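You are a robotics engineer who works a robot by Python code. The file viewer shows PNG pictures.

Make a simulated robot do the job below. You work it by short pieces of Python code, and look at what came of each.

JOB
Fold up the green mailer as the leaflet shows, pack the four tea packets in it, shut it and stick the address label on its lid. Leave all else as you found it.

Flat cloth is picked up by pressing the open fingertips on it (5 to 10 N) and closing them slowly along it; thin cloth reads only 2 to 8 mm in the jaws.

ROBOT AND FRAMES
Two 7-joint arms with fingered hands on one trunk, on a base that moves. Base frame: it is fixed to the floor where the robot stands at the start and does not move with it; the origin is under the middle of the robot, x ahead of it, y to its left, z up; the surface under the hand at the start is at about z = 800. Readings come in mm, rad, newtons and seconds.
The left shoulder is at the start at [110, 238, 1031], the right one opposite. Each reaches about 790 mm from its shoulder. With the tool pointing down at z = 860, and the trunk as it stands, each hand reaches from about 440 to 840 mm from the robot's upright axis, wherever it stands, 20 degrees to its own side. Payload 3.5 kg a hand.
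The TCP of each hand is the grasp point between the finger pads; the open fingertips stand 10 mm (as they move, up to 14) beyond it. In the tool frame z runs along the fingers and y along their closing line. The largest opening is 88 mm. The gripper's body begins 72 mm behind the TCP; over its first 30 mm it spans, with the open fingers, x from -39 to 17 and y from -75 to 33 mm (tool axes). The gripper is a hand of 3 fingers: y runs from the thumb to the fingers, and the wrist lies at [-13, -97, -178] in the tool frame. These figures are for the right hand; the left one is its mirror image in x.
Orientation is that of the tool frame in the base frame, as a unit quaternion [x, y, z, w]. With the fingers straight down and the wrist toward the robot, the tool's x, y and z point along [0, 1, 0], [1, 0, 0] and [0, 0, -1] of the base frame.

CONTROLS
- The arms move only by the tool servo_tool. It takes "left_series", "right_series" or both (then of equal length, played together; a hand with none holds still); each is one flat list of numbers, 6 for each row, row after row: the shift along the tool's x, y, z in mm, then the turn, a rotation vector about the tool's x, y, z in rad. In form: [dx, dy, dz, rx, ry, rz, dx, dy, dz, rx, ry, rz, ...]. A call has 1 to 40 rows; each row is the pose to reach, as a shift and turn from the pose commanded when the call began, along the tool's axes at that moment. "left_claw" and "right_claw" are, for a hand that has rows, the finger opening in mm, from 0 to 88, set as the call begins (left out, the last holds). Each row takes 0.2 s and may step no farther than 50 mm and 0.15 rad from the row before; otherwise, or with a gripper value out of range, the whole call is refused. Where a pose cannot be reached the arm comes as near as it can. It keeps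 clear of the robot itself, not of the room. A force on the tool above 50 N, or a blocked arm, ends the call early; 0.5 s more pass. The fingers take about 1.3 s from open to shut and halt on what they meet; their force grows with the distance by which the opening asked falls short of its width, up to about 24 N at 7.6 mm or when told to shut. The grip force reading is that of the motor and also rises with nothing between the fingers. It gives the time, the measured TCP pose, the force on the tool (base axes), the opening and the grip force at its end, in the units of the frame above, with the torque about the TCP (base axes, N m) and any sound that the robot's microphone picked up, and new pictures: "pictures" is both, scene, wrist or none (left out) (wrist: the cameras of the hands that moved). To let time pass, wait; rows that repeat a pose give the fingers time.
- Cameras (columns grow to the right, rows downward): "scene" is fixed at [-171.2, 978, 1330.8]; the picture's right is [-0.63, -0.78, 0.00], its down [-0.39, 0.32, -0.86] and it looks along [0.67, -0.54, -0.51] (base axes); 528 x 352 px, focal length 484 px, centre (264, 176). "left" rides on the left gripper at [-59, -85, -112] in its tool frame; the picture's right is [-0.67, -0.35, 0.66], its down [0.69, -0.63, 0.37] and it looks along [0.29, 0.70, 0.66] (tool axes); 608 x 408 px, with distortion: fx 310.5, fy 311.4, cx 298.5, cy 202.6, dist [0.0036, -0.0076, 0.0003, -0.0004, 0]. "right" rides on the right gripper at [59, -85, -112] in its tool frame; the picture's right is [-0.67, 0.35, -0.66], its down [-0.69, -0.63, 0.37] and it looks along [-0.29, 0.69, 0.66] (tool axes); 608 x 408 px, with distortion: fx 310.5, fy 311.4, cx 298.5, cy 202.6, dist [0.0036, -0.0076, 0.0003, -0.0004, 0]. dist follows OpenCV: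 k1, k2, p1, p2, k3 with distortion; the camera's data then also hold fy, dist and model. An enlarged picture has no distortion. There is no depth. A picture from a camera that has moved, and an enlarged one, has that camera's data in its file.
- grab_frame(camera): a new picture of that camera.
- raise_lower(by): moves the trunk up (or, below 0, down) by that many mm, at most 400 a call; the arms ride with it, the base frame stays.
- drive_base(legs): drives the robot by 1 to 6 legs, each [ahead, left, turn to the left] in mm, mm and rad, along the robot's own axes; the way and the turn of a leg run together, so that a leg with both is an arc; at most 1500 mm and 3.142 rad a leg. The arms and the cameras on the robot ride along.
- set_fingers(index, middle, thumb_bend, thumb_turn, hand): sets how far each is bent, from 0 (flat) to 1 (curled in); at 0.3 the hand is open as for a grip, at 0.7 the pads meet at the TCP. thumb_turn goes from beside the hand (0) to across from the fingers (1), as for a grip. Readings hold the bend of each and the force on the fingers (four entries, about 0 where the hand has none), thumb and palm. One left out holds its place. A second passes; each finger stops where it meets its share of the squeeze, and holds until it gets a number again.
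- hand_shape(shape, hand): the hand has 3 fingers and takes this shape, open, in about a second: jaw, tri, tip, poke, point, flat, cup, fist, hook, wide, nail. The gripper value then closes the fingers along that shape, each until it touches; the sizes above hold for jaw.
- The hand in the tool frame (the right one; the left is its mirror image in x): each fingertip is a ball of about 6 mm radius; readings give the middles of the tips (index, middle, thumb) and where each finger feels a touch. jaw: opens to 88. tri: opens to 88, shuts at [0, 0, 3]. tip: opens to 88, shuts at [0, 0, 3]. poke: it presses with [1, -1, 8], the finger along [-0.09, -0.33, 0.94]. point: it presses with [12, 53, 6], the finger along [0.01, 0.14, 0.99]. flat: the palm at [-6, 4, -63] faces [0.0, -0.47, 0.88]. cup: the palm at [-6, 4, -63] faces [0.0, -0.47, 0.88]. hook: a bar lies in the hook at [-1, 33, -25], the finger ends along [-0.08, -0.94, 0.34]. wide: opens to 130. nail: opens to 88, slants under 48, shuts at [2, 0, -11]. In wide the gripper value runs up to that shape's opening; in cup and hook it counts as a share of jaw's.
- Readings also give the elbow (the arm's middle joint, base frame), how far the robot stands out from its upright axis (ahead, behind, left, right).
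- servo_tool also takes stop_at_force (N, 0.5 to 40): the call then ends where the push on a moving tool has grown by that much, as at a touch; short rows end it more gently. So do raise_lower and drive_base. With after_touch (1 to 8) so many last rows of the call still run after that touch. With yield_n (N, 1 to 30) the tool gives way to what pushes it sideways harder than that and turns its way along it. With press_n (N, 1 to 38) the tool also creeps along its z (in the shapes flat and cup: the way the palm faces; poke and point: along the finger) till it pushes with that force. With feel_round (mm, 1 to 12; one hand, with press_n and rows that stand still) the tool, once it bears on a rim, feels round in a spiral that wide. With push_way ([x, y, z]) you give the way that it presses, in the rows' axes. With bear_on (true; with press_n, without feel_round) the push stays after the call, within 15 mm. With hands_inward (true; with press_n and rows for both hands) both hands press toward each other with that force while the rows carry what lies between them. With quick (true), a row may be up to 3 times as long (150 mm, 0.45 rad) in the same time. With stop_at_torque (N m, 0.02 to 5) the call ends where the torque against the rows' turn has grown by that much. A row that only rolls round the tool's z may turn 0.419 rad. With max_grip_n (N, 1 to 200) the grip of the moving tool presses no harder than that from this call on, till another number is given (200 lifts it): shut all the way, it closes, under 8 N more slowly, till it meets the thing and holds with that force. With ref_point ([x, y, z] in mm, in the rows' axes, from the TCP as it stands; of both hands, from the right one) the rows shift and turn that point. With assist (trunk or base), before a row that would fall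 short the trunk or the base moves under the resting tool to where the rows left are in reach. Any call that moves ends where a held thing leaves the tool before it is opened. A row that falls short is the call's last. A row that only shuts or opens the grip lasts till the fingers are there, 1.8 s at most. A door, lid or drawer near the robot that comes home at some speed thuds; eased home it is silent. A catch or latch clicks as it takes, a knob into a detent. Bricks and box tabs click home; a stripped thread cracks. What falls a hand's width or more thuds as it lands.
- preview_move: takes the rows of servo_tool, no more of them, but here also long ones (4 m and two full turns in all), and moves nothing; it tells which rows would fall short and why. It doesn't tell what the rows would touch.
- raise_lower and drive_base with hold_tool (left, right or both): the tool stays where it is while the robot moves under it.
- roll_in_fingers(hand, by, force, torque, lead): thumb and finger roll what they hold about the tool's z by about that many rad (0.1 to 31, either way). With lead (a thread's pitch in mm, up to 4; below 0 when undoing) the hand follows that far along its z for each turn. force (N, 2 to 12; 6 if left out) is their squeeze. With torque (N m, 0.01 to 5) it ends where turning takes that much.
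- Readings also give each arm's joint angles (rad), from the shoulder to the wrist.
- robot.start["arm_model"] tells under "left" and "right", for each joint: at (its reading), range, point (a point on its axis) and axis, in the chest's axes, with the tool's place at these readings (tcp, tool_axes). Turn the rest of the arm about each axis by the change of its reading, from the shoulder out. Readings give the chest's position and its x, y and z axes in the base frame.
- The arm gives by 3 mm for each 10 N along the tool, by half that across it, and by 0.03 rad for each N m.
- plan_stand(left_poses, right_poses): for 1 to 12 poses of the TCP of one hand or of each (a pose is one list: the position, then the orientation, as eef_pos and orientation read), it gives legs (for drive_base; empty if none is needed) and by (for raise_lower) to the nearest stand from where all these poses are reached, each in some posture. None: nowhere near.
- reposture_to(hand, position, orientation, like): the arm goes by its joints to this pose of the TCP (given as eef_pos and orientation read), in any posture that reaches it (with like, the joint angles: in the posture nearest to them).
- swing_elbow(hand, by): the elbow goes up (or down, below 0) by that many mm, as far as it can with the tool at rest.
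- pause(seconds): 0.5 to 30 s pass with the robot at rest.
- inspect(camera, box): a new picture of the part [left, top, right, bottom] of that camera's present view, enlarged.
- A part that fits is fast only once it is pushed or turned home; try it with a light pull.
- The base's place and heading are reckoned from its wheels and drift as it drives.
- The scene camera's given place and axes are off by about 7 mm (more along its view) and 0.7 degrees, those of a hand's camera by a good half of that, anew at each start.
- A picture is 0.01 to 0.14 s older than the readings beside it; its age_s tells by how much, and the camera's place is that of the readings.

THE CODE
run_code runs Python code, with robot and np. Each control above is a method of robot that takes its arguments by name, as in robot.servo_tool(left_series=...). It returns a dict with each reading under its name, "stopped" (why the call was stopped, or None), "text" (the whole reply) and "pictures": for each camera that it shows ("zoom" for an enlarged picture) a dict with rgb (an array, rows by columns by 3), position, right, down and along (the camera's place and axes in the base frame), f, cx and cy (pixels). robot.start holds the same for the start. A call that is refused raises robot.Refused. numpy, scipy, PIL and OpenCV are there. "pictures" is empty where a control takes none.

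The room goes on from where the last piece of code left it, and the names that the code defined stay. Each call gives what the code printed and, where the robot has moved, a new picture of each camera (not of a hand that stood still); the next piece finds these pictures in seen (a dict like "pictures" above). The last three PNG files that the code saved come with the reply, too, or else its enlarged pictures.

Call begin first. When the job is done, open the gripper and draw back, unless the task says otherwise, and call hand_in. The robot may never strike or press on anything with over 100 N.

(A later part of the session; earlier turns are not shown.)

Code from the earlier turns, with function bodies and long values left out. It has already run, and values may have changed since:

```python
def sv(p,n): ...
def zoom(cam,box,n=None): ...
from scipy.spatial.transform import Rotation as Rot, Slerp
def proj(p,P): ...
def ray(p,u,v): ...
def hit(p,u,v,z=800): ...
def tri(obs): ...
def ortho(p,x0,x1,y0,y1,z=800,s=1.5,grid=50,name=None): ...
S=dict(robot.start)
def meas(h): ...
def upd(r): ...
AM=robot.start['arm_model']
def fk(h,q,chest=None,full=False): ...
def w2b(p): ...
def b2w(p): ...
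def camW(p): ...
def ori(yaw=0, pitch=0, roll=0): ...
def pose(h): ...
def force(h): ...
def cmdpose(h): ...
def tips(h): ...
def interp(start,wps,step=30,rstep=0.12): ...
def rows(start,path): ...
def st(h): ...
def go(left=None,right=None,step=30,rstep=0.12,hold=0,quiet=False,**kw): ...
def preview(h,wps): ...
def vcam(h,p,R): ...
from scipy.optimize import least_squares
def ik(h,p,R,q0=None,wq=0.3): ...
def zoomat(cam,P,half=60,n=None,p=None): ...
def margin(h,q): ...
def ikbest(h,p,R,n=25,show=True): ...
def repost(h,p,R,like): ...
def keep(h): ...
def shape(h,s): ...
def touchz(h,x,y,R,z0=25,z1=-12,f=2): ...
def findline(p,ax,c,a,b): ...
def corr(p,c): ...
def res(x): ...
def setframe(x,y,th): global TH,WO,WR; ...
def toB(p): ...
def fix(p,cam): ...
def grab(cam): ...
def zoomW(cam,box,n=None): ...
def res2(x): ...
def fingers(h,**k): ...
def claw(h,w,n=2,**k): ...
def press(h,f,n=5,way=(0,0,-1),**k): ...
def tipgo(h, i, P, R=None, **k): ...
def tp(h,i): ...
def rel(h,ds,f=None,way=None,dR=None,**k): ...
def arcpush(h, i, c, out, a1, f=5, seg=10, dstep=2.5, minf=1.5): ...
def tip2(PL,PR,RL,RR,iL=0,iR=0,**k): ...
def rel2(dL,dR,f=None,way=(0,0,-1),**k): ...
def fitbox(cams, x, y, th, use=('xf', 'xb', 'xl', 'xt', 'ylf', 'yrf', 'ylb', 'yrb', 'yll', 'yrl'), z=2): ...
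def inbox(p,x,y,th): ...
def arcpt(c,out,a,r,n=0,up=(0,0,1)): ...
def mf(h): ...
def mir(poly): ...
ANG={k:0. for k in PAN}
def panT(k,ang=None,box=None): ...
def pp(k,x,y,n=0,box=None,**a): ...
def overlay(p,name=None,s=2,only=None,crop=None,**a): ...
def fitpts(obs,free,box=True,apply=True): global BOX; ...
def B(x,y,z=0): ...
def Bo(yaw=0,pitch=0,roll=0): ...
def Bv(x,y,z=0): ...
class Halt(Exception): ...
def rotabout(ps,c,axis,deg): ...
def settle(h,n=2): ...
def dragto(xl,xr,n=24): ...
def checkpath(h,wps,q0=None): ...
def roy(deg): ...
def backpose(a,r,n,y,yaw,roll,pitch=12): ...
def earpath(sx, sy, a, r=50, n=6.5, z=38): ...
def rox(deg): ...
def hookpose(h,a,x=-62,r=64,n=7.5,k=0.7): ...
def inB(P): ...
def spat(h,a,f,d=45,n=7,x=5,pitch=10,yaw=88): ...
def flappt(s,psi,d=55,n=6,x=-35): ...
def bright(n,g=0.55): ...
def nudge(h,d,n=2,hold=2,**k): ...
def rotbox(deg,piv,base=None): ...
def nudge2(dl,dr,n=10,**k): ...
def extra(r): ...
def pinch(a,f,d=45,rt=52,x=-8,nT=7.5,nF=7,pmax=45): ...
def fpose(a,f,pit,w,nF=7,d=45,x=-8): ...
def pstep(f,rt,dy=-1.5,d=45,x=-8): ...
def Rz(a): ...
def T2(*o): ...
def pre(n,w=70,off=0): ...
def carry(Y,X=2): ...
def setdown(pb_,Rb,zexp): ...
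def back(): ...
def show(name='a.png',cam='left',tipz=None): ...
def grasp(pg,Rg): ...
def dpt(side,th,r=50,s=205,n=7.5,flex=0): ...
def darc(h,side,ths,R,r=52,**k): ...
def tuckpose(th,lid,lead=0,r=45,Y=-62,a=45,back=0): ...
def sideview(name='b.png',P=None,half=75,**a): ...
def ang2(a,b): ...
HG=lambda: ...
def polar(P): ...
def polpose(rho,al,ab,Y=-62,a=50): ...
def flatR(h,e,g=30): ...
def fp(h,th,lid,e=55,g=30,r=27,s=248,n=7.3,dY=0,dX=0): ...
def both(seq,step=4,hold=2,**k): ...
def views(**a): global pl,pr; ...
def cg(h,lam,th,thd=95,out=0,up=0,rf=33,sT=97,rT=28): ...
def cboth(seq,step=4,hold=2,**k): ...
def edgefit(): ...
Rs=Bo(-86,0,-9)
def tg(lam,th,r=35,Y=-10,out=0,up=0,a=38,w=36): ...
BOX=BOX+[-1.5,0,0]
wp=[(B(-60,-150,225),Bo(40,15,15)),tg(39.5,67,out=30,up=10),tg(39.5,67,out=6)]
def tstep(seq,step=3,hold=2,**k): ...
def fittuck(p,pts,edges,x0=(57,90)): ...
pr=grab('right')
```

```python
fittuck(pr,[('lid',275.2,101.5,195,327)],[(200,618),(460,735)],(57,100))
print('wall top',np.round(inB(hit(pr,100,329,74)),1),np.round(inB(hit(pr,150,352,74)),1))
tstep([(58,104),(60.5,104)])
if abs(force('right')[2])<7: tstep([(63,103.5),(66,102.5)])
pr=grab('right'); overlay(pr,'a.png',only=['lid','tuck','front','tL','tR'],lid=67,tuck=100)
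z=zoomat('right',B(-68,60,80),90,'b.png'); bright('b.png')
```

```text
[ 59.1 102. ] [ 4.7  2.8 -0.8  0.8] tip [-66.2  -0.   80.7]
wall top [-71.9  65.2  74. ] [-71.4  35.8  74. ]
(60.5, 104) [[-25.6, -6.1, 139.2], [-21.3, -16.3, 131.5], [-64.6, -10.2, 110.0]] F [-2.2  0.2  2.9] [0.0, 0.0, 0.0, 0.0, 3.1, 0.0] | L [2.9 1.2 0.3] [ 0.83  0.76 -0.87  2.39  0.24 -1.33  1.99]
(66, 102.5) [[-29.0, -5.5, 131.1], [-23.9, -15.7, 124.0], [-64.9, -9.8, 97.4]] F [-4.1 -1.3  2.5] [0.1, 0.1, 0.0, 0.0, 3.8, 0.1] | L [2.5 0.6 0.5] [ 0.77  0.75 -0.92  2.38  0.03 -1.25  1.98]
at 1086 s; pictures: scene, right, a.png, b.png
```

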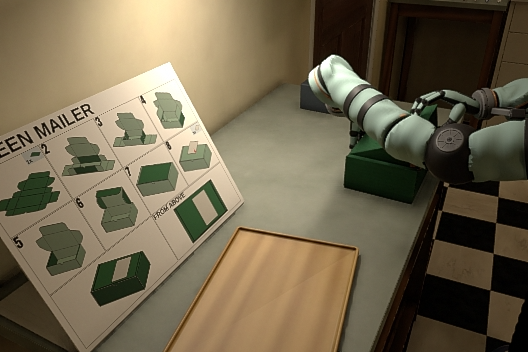

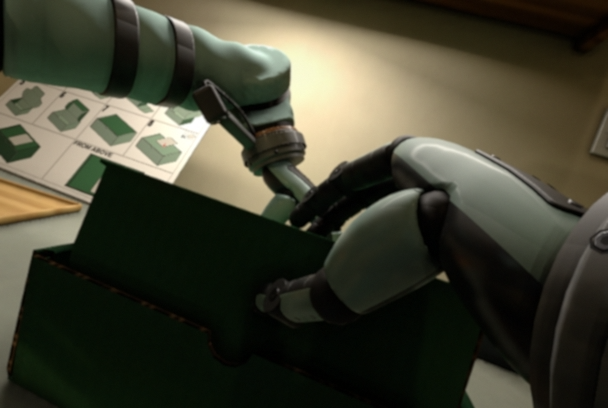

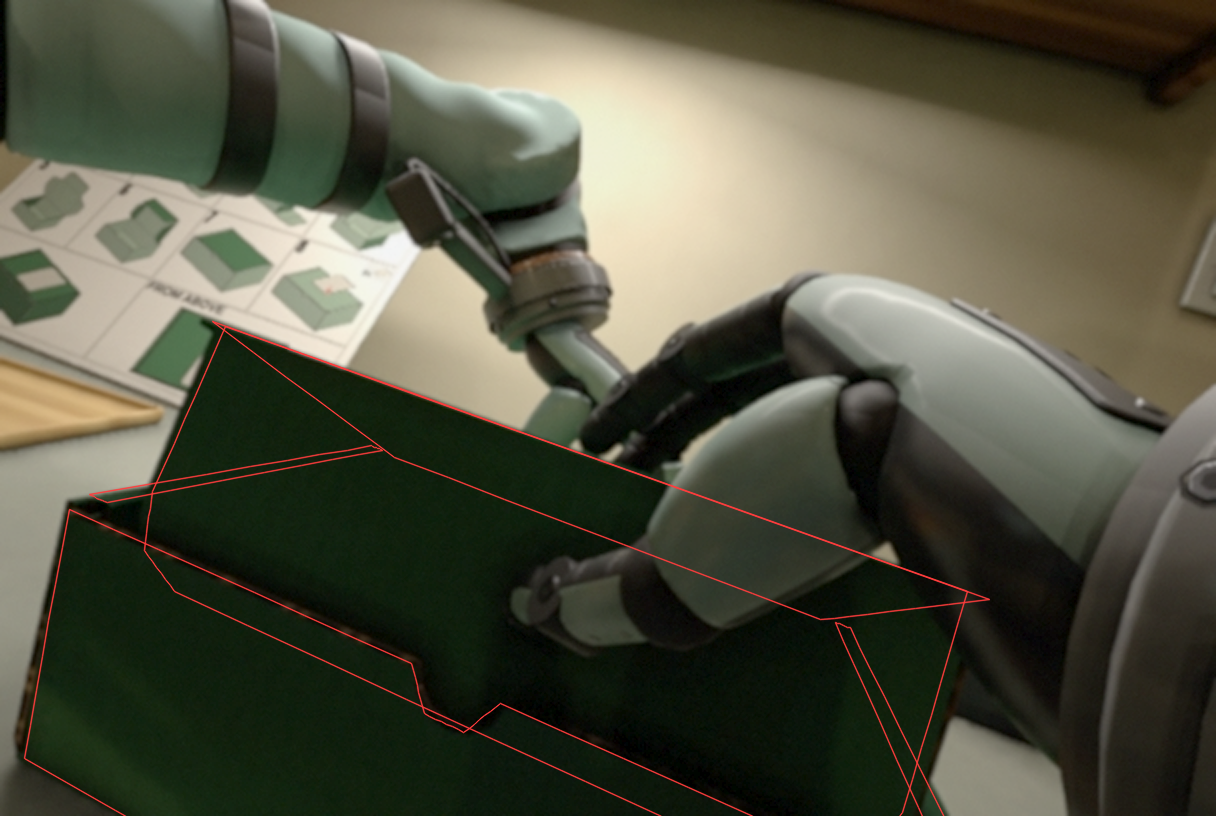

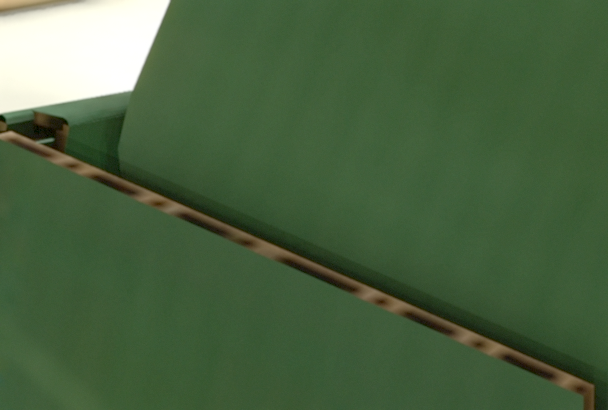

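```python
def lidp(lam,R,s=112,Y=-16,n=7.3):
    return pp('lid',141.6+s,Y,-n,lid=lam)-R@np.array([-9,24,3.]),R
def lstep(seq,step=3,hold=2,**k):
    go(right=seq,step=step,rstep=0.08,hold=hold,quiet=True,**k)
    print(np.round(inB(tips('right')),1).tolist(),'F',np.round(force('right'),1),S['right_finger forces'],'| L',np.round(force('left'),1),np.round(S['right_joint angles'],2))
Rp=tg(41,100,a=30)[1]
lstep([lidp(69,tg(62,100)[1],s=109),lidp(72,tg(52,100,a=34)[1],s=110),lidp(75,Rp,s=111)])
lstep([lidp(80,Rp),lidp(85,Rp)])
pr=grab('right'); overlay(pr,'a.png',only=['lid','tuck','front','tL','tR'],lid=85,tuck=90)
show('b.png','left');
```

```text
[[-34.5, -5.4, 117.1], [-34.3, -16.8, 110.4], [-82.3, -10.1, 102.7]] F [ 0.5 -0.2  2. ] [0.1, 2.2, 0.1, 0.0, 0.1, 0.0] | L [-0.1  0.9  0. ] [ 0.93  0.63 -0.76  2.38  0.85 -1.84  2.09]
[[-42.8, -2.7, 98.5], [-42.2, -15.0, 91.9], [-90.6, -7.4, 84.5]] F [1.2 0.5 0.9] [0.0, 2.0, 0.0, 0.0, 0.0, 0.1] | L [-0.8  0.4 -1. ] [ 0.89  0.62 -0.8   2.38  0.78 -1.81  2.08]
at 1090 s; pictures: scene, right, a.png, b.png
```

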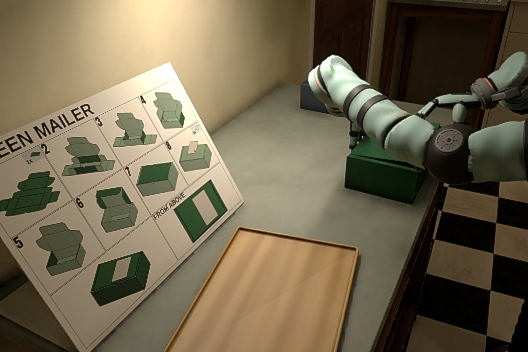

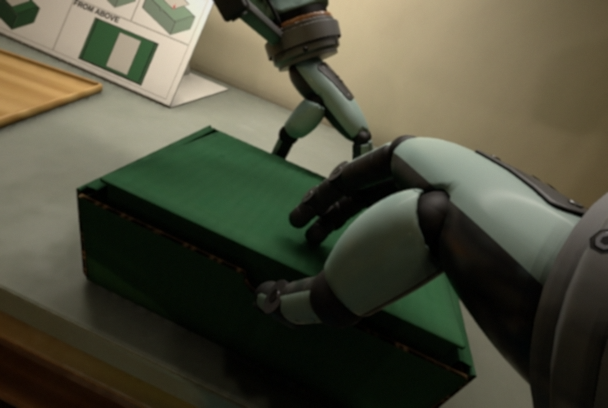

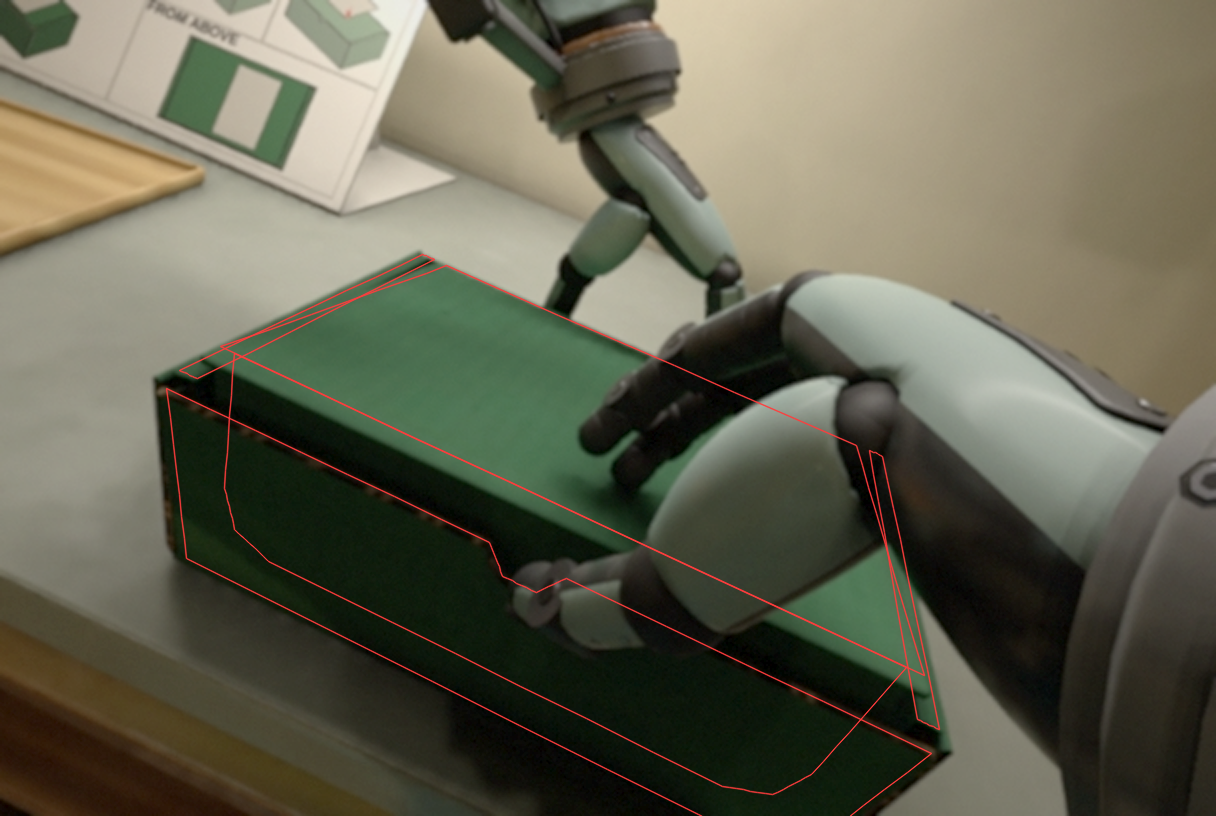

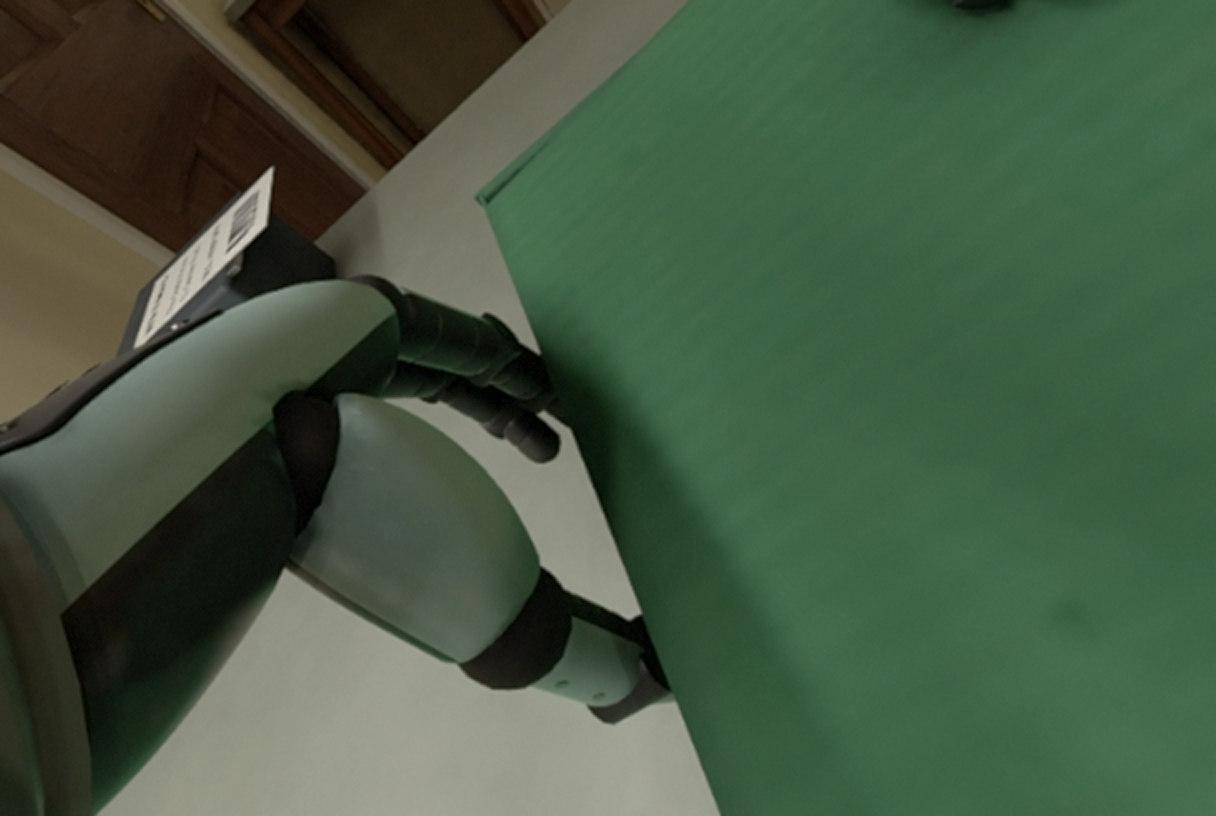

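```python
lstep([lidp(88,Rp),lidp(90,Rp)],step=2)
lstep([lidp(96,Rp)],step=1.5,stop_at_force=5)
pr=grab('right'); overlay(pr,'a.png',only=['lid','front','tL','tR'],lid=90,tuck=88)
z=zoomat('right',B(-68,70,70),70,'b.png'); bright('b.png')
```

```text
[[-42.6, -3.2, 90.4], [-41.5, -15.2, 84.0], [-90.4, -8.2, 76.4]] F [ 0.4 -1.4  1.9] [0.1, 2.0, 0.0, 0.0, 0.0, 0.0] | L [-0.1 -0.2  0.2] [ 0.87  0.64 -0.81  2.38  0.75 -1.76  2.06]
STOPPED: stopped in row 6 (right hand): the force on the tool changed by as much as was asked; the commanded pose now lies on the row's line, as far along as the tool got
[[-44.2, -4.2, 87.1], [-42.4, -17.7, 80.1], [-91.8, -9.2, 72.7]] F [-1.1  0.3  1.1] [0.0, 1.1, 0.0, 0.0, 0.1, 0.0] | L [-0.4 -0.8 -0.4] [ 0.86  0.64 -0.82  2.38  0.72 -1.75  2.05]
at 1094 s; pictures: scene, right, a.png, b.png
```

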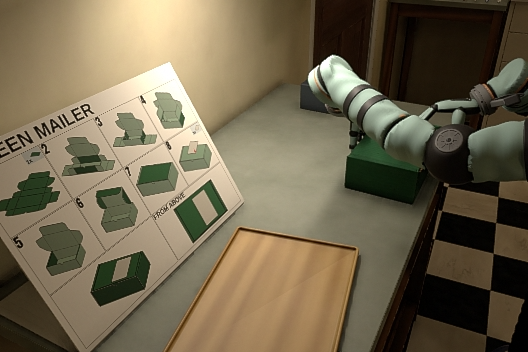

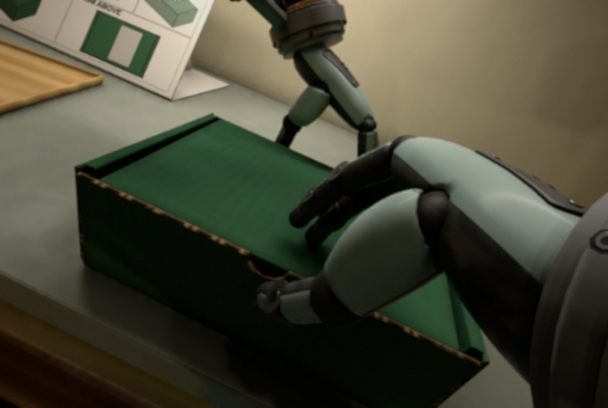

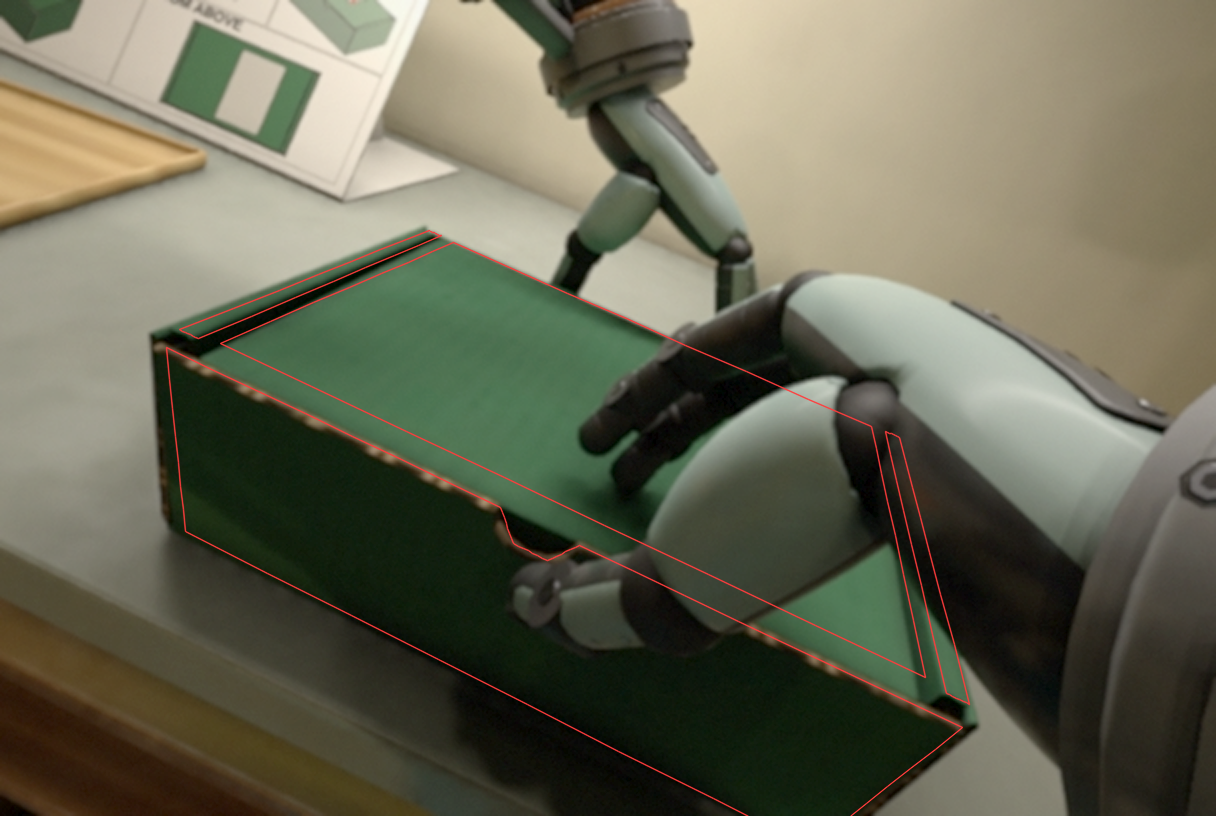

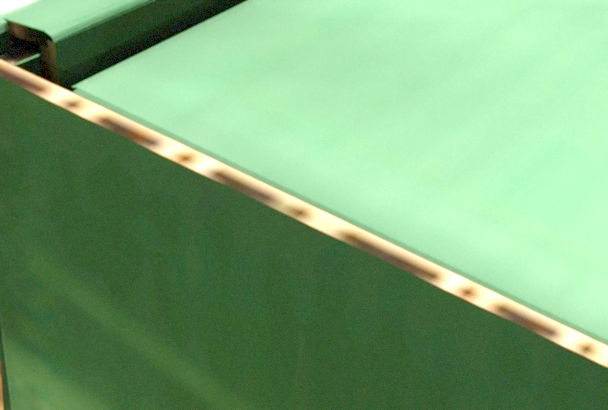

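```python
nudge('right',(0,0,-1.5),2)
p,R=pose('left')
go(left=[(p+Bv(15,0,0),R),(B(95,20,125),Rs),(B(40,170,160),Bo(-80,0,-3)),(B(-30,200,150),Bo(-72,5,0))],step=20)
r=upd(robot.pause(seconds=12)); extra(r); st('right')
pl=grab('left'); z=zoomat('left',B(-60,60,72),70,'a.png'); bright('a.png')
p,R=pose('right')
go(right=[(p+[0,0,12],R),(p+[0,0,40],R)],step=4)
r=upd(robot.pause(seconds=5)); extra(r)
z=zoomat('left',B(-60,60,72),70,'b.png'); bright('b.png')
```

```text
right tips [[-44.4, -4.2, 86.6], [-42.3, -16.7, 80.8], [-92.1, -9.3, 72.2]] F [-0.6 -0.2  4.3] [0.1, 4.0, 0.0, 0.1, 0.0, 0.1] | other [0.0, 0.0]
left p [-119.3  195.2  149.2] z [ 0.02 -0.08 -1.  ] y [ 0.28 -0.96  0.09] F [-0.7  0.1 -0.2] w 64.2 ff [0.0, 0.0, 0.1, 0.1, 0.0, 0.1] jaw q [0.92, 1.06, -0.26, 1.89, 2.21, -1.72, 0.06]
right p [-160.9  -14.    81.3] z [ 0.23  0.49 -0.84] y [ 0.97 -0.02  0.25] F [-1.3 -0.1  5.1] w 36.0 ff [0.0, 4.7, 0.1, 0.0, 0.0, 0.0] jaw q [0.86, 0.64, -0.82, 2.37, 0.71, -1.74, 2.05]
right p [-159.6  -14.3  120.3] z [ 0.23  0.49 -0.84] y [ 0.97 -0.02  0.25] F [-0.5  0.9 -0.5] w 36.6 ff [0.0, 0.0, 0.0, 0.0, 0.1, 0.0] jaw q [0.93, 0.61, -0.74, 2.41, 0.9, -1.9, 2.1]
at 1119 s; pictures: scene, right, left, a.png, b.png
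```

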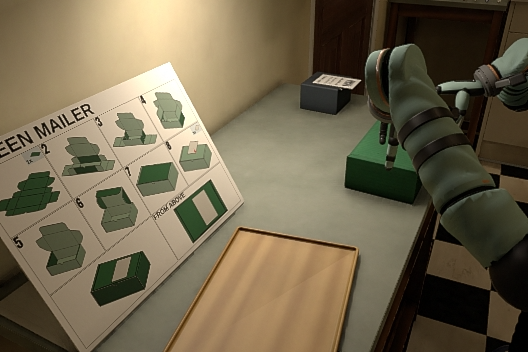

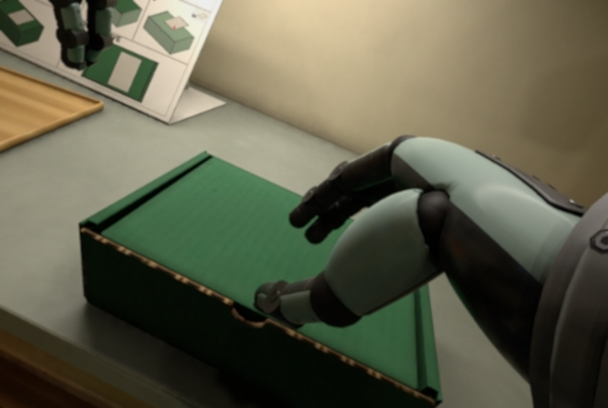

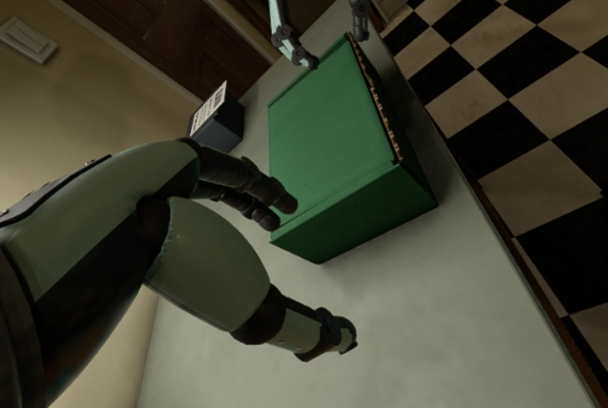

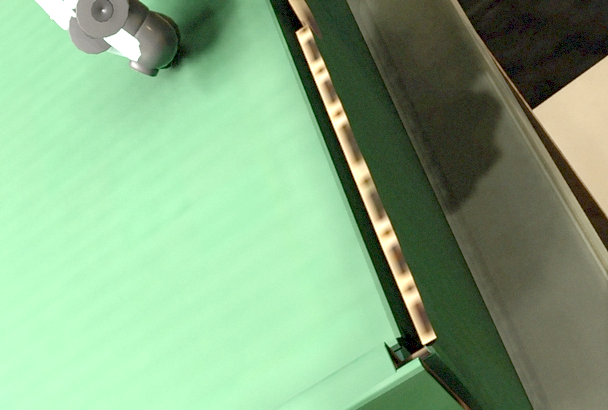

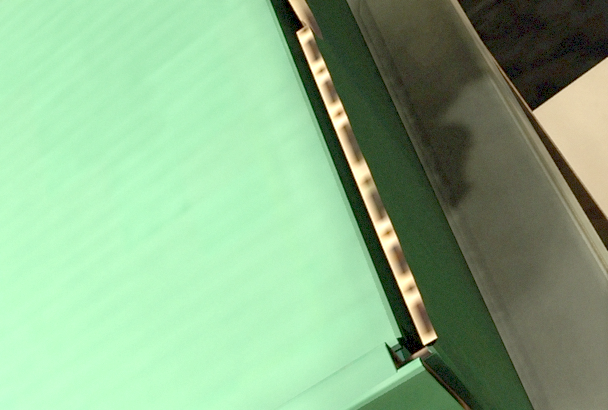

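```python
ANG.update(lid=90.5,tuck=87,dL=88,dR=88)
wp=[(B(-60,-100,150),Bo(20,10,20)),(np.array([-60,-250,150.]),ori(15,5,0)),(np.array([20,-370,140.]),ori(0,0,0))]
checkpath('right',wp)
go(right=wp,step=30,rstep=0.1,hold=1)
q1=show('a.png','right')
z=zoomat('right',np.array([150,-300,73.]),110,'b.png')
z=zoomat('scene',np.array([150,-300,65.]),42,'c.png')
```

```text
[-156. -105.  150.] e 0.0 m 0.15 [ 0.86  0.89 -0.35  2.37  1.44 -1.67  1.48]
[ -60. -250.  150.] e 0.0 m 0.50 [ 0.91  1.06 -0.28  2.01  1.53 -1.75  1.08]
[  20. -370.  140.] e 0.0 m 1.01 [ 1.01  1.05 -0.28  1.51  1.47 -1.71  0.89]
right p [  19.5 -369.1  139. ] z [-0.  0. -1.] y [ 1. -0. -0.] F [ 0.4 -0.4  0.2] w 36.7 ff [0.0, 0.1, 0.0, 0.0, 0.1, 0.0] jaw q [1.06, 1.17, -0.44, 1.53, 1.54, -1.58, 0.91]
at 1122 s; pictures: scene, right, a.png, b.png, c.png
```

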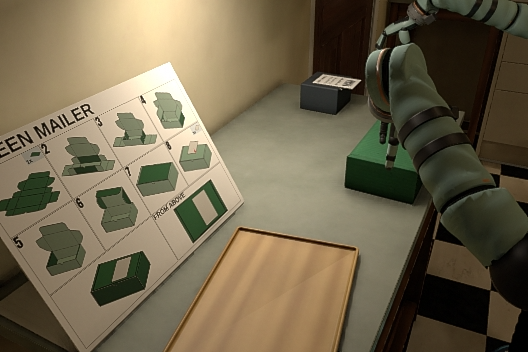

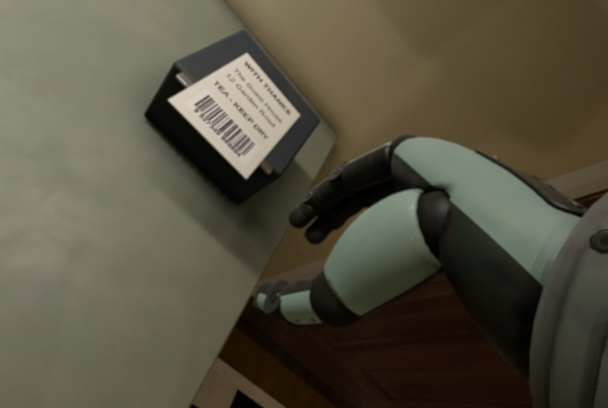

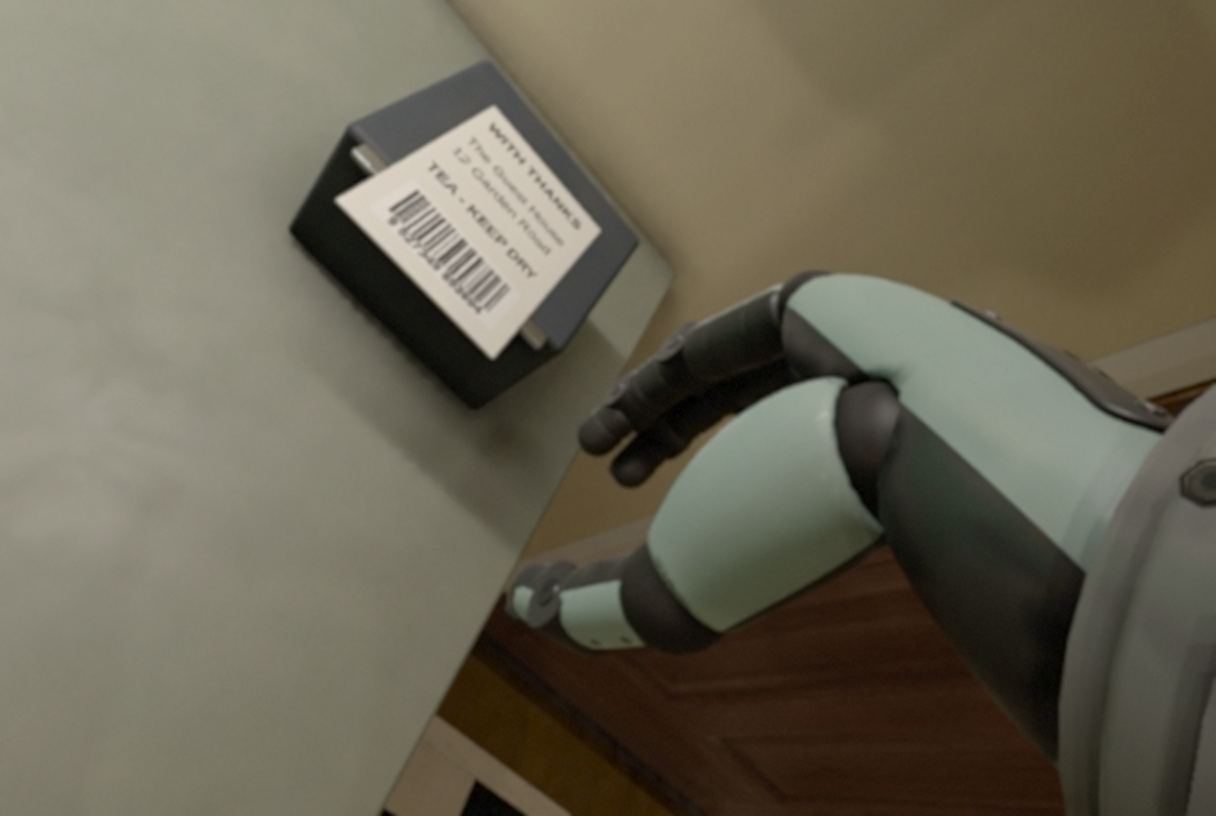

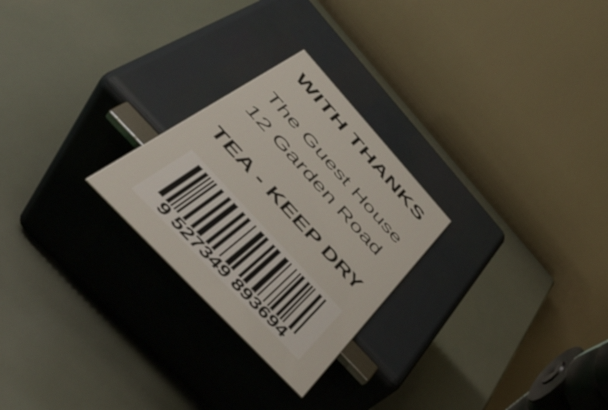

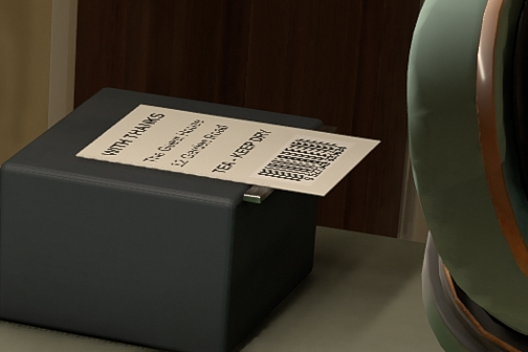

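```python
wp=[(np.array([30,-345,105.]),ori(0,45,0))]
checkpath('right',wp)
go(right=wp,step=25,rstep=0.1,hold=2)
q2=show('a.png','right')
z2=zoomat('right',np.array([150,-300,65.]),110,'b.png'); bright('b.png')
```

```text
[  30. -345.  105.] e 0.0 m 0.67 [ 0.48  0.76 -0.04  1.85  0.38 -0.76  0.79]
right p [  30.7 -346.3  103.7] z [ 0.7   0.   -0.71] y [0.71 0.   0.7 ] F [ 0.1 -0.  -0.1] w 36.7 ff [0.0, 0.1, 0.0, 0.1, 0.1, 0.0] jaw q [0.48, 0.9, -0.15, 1.86, 0.3, -0.73, 1.01]
at 1125 s; pictures: scene, right, a.png, b.png
```

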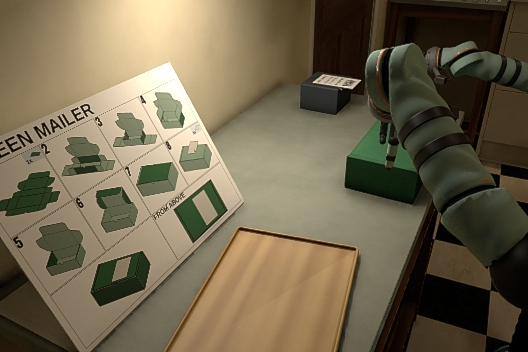

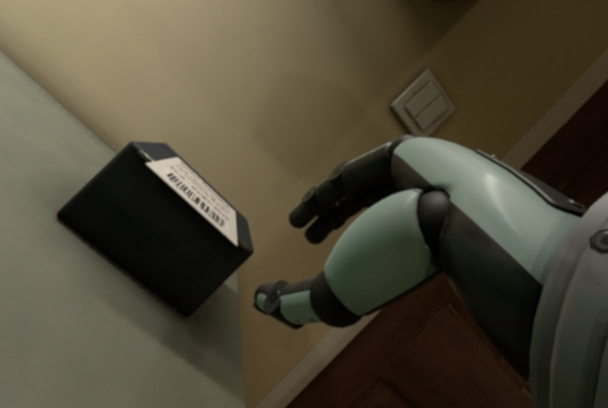

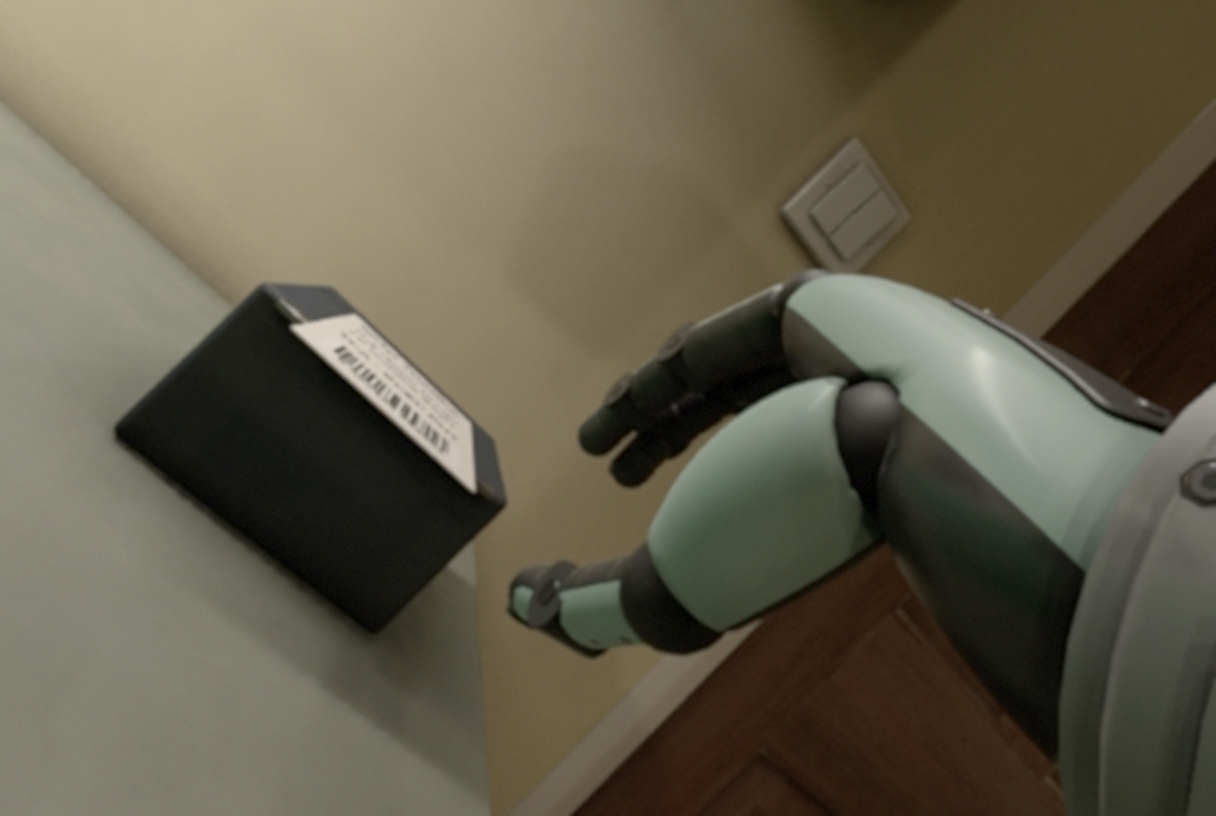

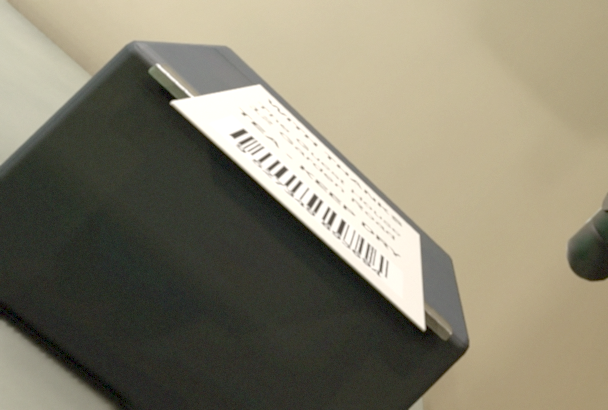

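```python
LB=np.array([T2((q1,335,201),(q2,289,326)),T2((q1,493,360),(q2,476,492)),T2((q1,602,231),(q2,471,422)),T2((q1,494,105),(q2,355,314))])
print('sides',[round(np.linalg.norm(LB[i]-LB[i-1]),1) for i in range(4)],'centre',np.round(LB.mean(0),1))
ax=(LB[2]+LB[3]-LB[0]-LB[1]); print('yaw',np.degrees(np.arctan2(ax[1],ax[0])))
print('bar');T2((q1,353,151),(q2,277,303));T2((q1,541,348),(q2,489,498))
print('foot');T2((q1,290,229),(q2,115,431));T2((q1,476,408),(q2,376,633))
```

```text
[  90.9 -260.4   74.2] [[0.1, 0.1], [-0.0, -0.1]]
[  89.  -337.9   74.8] [[0.4, 0.6], [-0.5, -0.6]]
[ 205.  -339.3   74.7] [[0.1, 0.0], [-0.0, -0.0]]
[ 206.5 -262.1   74.6] [[0.3, 0.4], [-0.3, -0.4]]
sides [np.float64(115.7), np.float64(77.5), np.float64(116.0), np.float64(77.2)] centre [ 147.9 -299.9   74.6]
yaw -0.7288261257771762
bar
[ 117.7 -248.7   71.6] [[0.5, 0.6], [-0.5, -0.6]]
[ 117.4 -350.8   70.2] [[0.1, 0.2], [-0.1, -0.1]]
foot
[ 128.3 -239.9   -1.7] [[0.6, 0.6], [-0.7, -0.7]]
[ 127.  -359.1   -2.2] [[0.5, 0.9], [-0.8, -0.9]]
at 1125 s; pictures: none, as the robot has not moved
```

```python
def supR(psi,tilt=0,yaw=0):
    psi=np.radians(psi); z=np.array([np.cos(psi),np.sin(psi),0]); y=np.array([0,0,-1.]); R=np.c_[np.cross(y,z),y,z]
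    return Rz(np.radians(yaw))@Rot.from_euler('y',tilt,degrees=True).as_matrix()@R
Pg=np.array([100,-299,74.5]); Pp=B(-48,-20,96)
for psi in (0,25,50,70):
    print('sup',psi); ikbest('right',Pg,supR(psi),n=8); print('  place'); ikbest('right',Pp,supR(psi,11),n=8)
print('pron'); ikbest('right',Pg,ori(0,65,0),n=8); ikbest('right',Pp,ori(0,55,0),n=8);
print(np.array(AM['right']['range']))
```

```text
sup 0
    [ 0.81  0.61 -0.22  1.54  0.72 -1.29 -2.34] m 0.66 elbow [-336. -380.   85.]
    [ 0.91 -0.05  0.55  1.55  2.68  1.44 -0.74] m 0.19 elbow [-327. -205.   53.]
    [ 1.38  1.13 -1.37  1.57 -2.79  0.84  1.08] m 0.07 elbow [-299. -447.  261.]
  place
    [ 2.22  0.5  -1.96  2.18 -2.63  1.49  1.93] m 0.24 elbow [-239. -217.  418.]
    [ 1.18  0.41 -1.04  2.17  2.37  2.67  0.34] m 0.19 elbow [-262. -281.  129.]
sup 25
    [ 1.16  1.18 -1.08  1.42 -1.92  0.51 -0.01] m 0.94 elbow [-326. -469.  233.]
    [ 1.76  1.18 -2.05  1.42  2.46 -0.01  2.62] m 0.39 elbow [-292. -437.  334.]
    [ 1.31 -0.14  1.32  1.43  0.48 -1.78  2.44] m 0.26 elbow [-269. -163.  132.]
    [ 1.61 -0.14  1.81  1.43  2.27  1.69 -2.07] m 0.26 elbow [-245. -139.  203.]
    [ 1.36  1.22 -1.4   1.43  1.52 -0.34 -2.86] m 0.15 elbow [-316. -465.  270.]
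  place
    [ 1.06  0.66 -0.93  2.32  1.13 -1.91 -1.39] m 0.19 elbow [-288. -360.  130.]
    [ 1.38  0.82 -1.25  2.33  1.09 -1.66 -1.2 ] m 0.18 elbow [-255. -374.  221.]
sup 50
    [ 1.18  1.07 -0.98  1.02 -1.16  0.93 -1.34] m 0.98 elbow [-307. -447.  220.]
    [ 1.04  0.95 -0.58  1.01 -1.58  1.12 -1.3 ] m 0.97 elbow [-311. -435.  181.]
    [ 1.09  1.   -0.73  1.01  2.28 -1.04  2.4 ] m 0.58 elbow [-310. -441.  196.]
    [ 1.22  0.2   1.07  1.02  0.98 -2.07  2.45] m 0.55 elbow [-257. -263.  134.]
    [ 1.5   0.14  1.67  1.02  2.15  2.06 -2.4 ] m 0.54 elbow [-230. -228.  194.]
  place
    [ 1.42  1.08 -1.35  2.29  1.04 -0.88 -1.91] m 0.22 elbow [-286. -433.  265.]
    [ 0.52 -0.12 -0.12  2.25  2.71  2.36 -1.13] m 0.15 elbow [-428. -191.   -4.]
    [ 2.32  0.82 -2.4   2.27  2.77  0.51  2.39] m 0.09 elbow [-267. -313.  452.]
sup 70
  place
    [ 1.99  1.08 -2.08  2.11  2.39 -0.05  2.57] m 0.4 elbow [-276. -399.  382.]
    [ 1.46  1.16 -1.41  2.12 -1.74  0.52 -0.05] m 0.39 elbow [-296. -446.  280.]
    [ 0.62 -0.14  0.1   2.08  2.77  2.65 -1.66] m 0.09 elbow [-403. -184.    8.]
pron
    [ 0.68  0.71 -0.44  1.43  1.8   0.53 -1.3 ] m 1.06 elbow [-372. -409.   77.]
    [ 0.96  1.   -1.05  1.44  1.87  0.95 -1.13] m 0.99 elbow [-335. -448.  162.]
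    [ 0.61  0.32  0.08  1.42 -0.73 -0.07  1.04] m 0.72 elbow [-386. -319.   20.]
    [ 0.62  0.25  0.16  1.42  0.56 -0.06 -0.34] m 0.65 elbow [-386. -301.   16.]
    [ 1.73  0.9  -2.36  1.44 -0.07 -1.58 -2.98] m 0.02 elbow [-249. -380.  299.]
    [ 0.46  0.21 -0.89  2.19 -0.61 -1.48  1.41] m 0.32 elbow [-444. -273.  -13.]
[[-1.15192  2.96706]
 [-0.40143  2.56563]
 [-2.56563  2.56563]
 [ 0.03491  2.51327]
 [-2.86234  2.86234]
 [-2.86234  2.86234]
 [-3.00197  3.00197]]
at 1125 s; pictures: none, as the robot has not moved
```

```python
PSI=30
def rollR(psi,ph,tilt=0):
    return supR(psi,tilt)@Rot.from_euler('z',-ph,degrees=True).as_matrix()
Pa=np.array([20,-330,190.])
print(np.round(rollR(15,90)[:,1],2),np.round(rollR(15,180)[:,1],2))
path=[(Pa,rollR(0,180,30))]+[(Pa,rollR(PSI*(1-ph/180),ph,20)) for ph in (150,120,90,60,30,0)]+[(np.array([50,-328,120.]),supR(PSI,5)),(Pg-40*supR(PSI)[:,2],supR(PSI)),(Pg,supR(PSI)),(Pg+[-20,0,50],supR(PSI)),(np.array([0,-200,140.]),supR(PSI,8)),(B(-47,-20,130),supR(PSI,17)),(B(-44,-20,104),supR(PSI,17))]
checkpath('right',path)
preview('right',path[:10]);
```

```text
[ 0.26 -0.97 -0.  ] [ 0. -0.  1.]
[  20. -330.  190.] e 0.0 m 0.53 [ 0.48  0.79 -0.03  1.98  0.09 -0.68  1.02]
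[  20. -330.  190.] e 0.0 m 0.54 [ 0.5   0.32  0.16  1.97 -0.18 -0.66  1.23]
[  20. -330.  190.] e 0.0 m 0.45 [ 0.63  0.04  0.32  2.02 -0.07 -1.    1.44]
[  20. -330.  190.] e 0.0 m 0.24 [ 0.87 -0.17  0.55  2.03  0.03 -1.41  1.68]
[  20. -330.  190.] e 0.0 m 0.15 [ 1.2  -0.25  0.89  1.97  0.11 -1.85  1.98]
[  20. -330.  190.] e 0.0 m 0.20 [ 1.57 -0.2   1.3   1.82  0.14 -2.22  2.29]
[  20. -330.  190.] e 0.0 m 0.38 [ 1.87 -0.    1.71  1.58  0.05 -2.47  2.62]
[  50. -328.  120.] e 0.0 m 0.32 [ 1.64 -0.08  1.71  1.59  0.3  -2.18  2.34]
[  65. -319.   74.] e 0.0 m 0.28 [ 1.51 -0.12  1.7   1.52  0.38 -1.98  2.2 ]
[ 100. -299.   74.] e 0.0 m 0.30 [ 1.5  -0.11  1.63  1.37  0.32 -1.82  2.21]
[  80. -299.  124.] e 0.0 m 0.27 [ 1.61 -0.14  1.67  1.54  0.31 -2.    2.28]
[   0. -200.  140.] e 0.0 m 0.02 [ 2.15 -0.38  2.21  1.95 -0.18 -1.86  2.01]
[-141.  -25.  130.] e 112.0 m 0.02 [ 2.52 -0.38  2.55  2.06 -0.49 -2.09  2.14]
[-138.  -25.  104.] e 115.4 m 0.02 [ 2.43 -0.38  2.55  2.02 -0.44 -2.07  2.1 ]
every row is in reach
right fingertips at the last pose, as now bent (base frame): [[654.0, -22.0, 851.0], [643.0, -13.0, 851.0], [650.0, -19.0, 900.0]]
at 1125 s; pictures: scene
```

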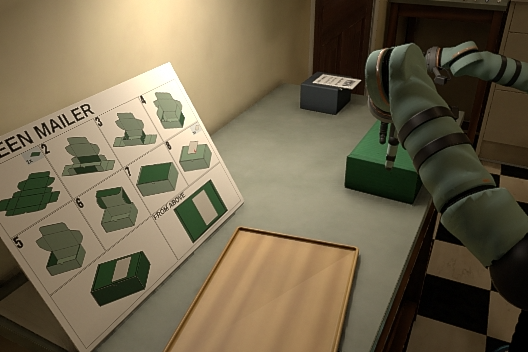

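```python
for PSI in (30,42):
    Pa=np.array([20,-345,170.])
    qa,e=ik('right',Pa,supR(PSI,10),np.array([1.16,1.18,-1.08,1.6,-1.7,0.6,-0.3]))
    path=[(Pa,supR(PSI,10)),(Pg-40*supR(PSI)[:,2],supR(PSI)),(Pg,supR(PSI)),(Pg+[-20,0,50],supR(PSI)),(np.array([20,-230,140.]),supR(PSI,8)),(np.array([-60,-130,140.]),supR(PSI,12)),(B(-47,-20,130),supR(PSI,17)),(B(-44,-20,104),supR(PSI,17))]
    q=qa
    for p,R in path:
        q,e=ik('right',p,R,q); print(np.round(p),'e %.1f m %.2f'%(e,margin('right',q).min()),np.round(q,2),np.round(b2w(fk('right',q,full=True)[2][3])))
```

```text
[  20. -345.  170.] e 0.0 m 0.85 [ 1.21  1.54 -0.99  1.67 -1.52  0.86 -0.37] [-393. -515.  311.]
[  65. -319.   74.] e 0.0 m 1.00 [ 1.06  1.29 -1.02  1.51 -1.66  0.48 -0.29] [-357. -493.  240.]
[ 100. -299.   74.] e 0.0 m 1.15 [ 1.15  1.17 -1.04  1.37 -1.67  0.53 -0.34] [-327. -468.  230.]
[  80. -299.  124.] e 0.0 m 0.98 [ 1.19  1.29 -1.03  1.53 -1.73  0.6  -0.21] [-343. -486.  261.]
[  20. -230.  140.] e 0.0 m 0.67 [ 1.26  1.34 -1.04  1.85 -2.03  0.82  0.19] [-347. -490.  282.]
[ -60. -130.  140.] e 0.0 m 0.34 [ 1.32  1.23 -1.06  2.18 -2.42  1.13  0.61] [-319. -468.  274.]
[-141.  -25.  130.] e 0.0 m 0.18 [ 1.48  0.92 -1.18  2.32 -2.68  1.5   0.9 ] [-256. -390.  263.]
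[-138.  -25.  104.] e 0.0 m 0.11 [ 1.43  0.9  -1.22  2.3  -2.75  1.46  0.91] [-258. -390.  245.]
[  20. -345.  170.] e 0.0 m 1.02 [ 1.14  1.48 -0.88  1.5  -1.31  1.04 -0.84] [-383. -511.  294.]
[  70. -326.   74.] e 0.0 m 1.22 [ 1.01  1.2  -0.85  1.3  -1.31  0.76 -1.01] [-350. -483.  218.]
[ 100. -299.   74.] e 0.0 m 1.15 [ 1.11  1.1  -0.9   1.18 -1.36  0.77 -0.99] [-321. -458.  213.]
[  80. -299.  124.] e 0.0 m 1.15 [ 1.14  1.23 -0.9   1.36 -1.39  0.79 -0.84] [-338. -480.  244.]
[  20. -230.  140.] e 0.0 m 0.79 [ 1.2   1.33 -0.97  1.72 -1.65  0.82 -0.33] [-349. -491.  271.]
[ -60. -130.  140.] e 0.0 m 0.41 [ 1.22  1.26 -0.95  2.1  -2.11  0.97  0.25] [-335. -480.  263.]
[-141.  -25.  130.] e 0.0 m 0.21 [ 1.33  0.99 -1.05  2.3  -2.5   1.29  0.65] [-278. -419.  239.]
[-138.  -25.  104.] e 0.0 m 0.24 [ 1.28  0.97 -1.08  2.28 -2.56  1.24  0.66] [-282. -419.  223.]
at 1125 s; pictures: none, as the robot has not moved
```

```python
PSI=35
Pa=np.array([0,-330,230.])
go(right=(Pa,ori(15,45,0)),step=25,right_claw=30)
repost('right',Pa,supR(PSI,20),np.array([1.25,1.55,-0.98,1.7,-1.6,1.0,-0.4]))
print(np.round(b2w(S['right_elbow'])))
Rg=supR(PSI,0,-0.7)
go(right=[(np.array([30,-345,120.]),supR(PSI,5)),(Pg-50*Rg[:,2],Rg)],step=20,hold=2)
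print(np.round(tips('right'),1))
q3=show('a.png','right')
z=zoomat('scene',np.array([110,-300,70.]),42,'b.png'); bright('b.png')
```

```text
right p [  -1.4 -329.8  230.9] z [ 0.68  0.18 -0.71] y [0.68 0.18 0.71] F [ 0.1 -0.2  0.3] w 29.5 ff [0.0, 0.0, 0.0, 0.0, 0.0, 0.0] jaw q [0.58, 1.38, -0.16, 1.98, 0.85, -0.58, 0.91]
right p [  -0.5 -330.9  229.1] z [ 0.77  0.57 -0.28] y [-0.34 -0.   -0.94] F [-0.4  0.6 -0.7] w 29.9 ff [0.0, 0.0, 0.1, 0.0, 0.0, 0.0] jaw q [1.4, 1.56, -0.96, 1.6, -1.48, 1.3, -0.53]
[-385. -507.  336.]
right p [  59.6 -325.9   74.6] z [0.82 0.57 0.  ] y [ 0.  0. -1.] F [ 1.  -0.3  0.1] w 29.9 ff [0.0, 0.0, 0.0, 0.0, 0.0, 0.0] jaw q [1.0, 1.31, -0.93, 1.49, -1.44, 0.55, -0.61]
[[  65.3 -328.2   53.5]
 [  56.6 -316.6   53.3]
 [  61.2 -325.1   96.6]]
at 1131 s; pictures: scene, right, a.png, b.png
```

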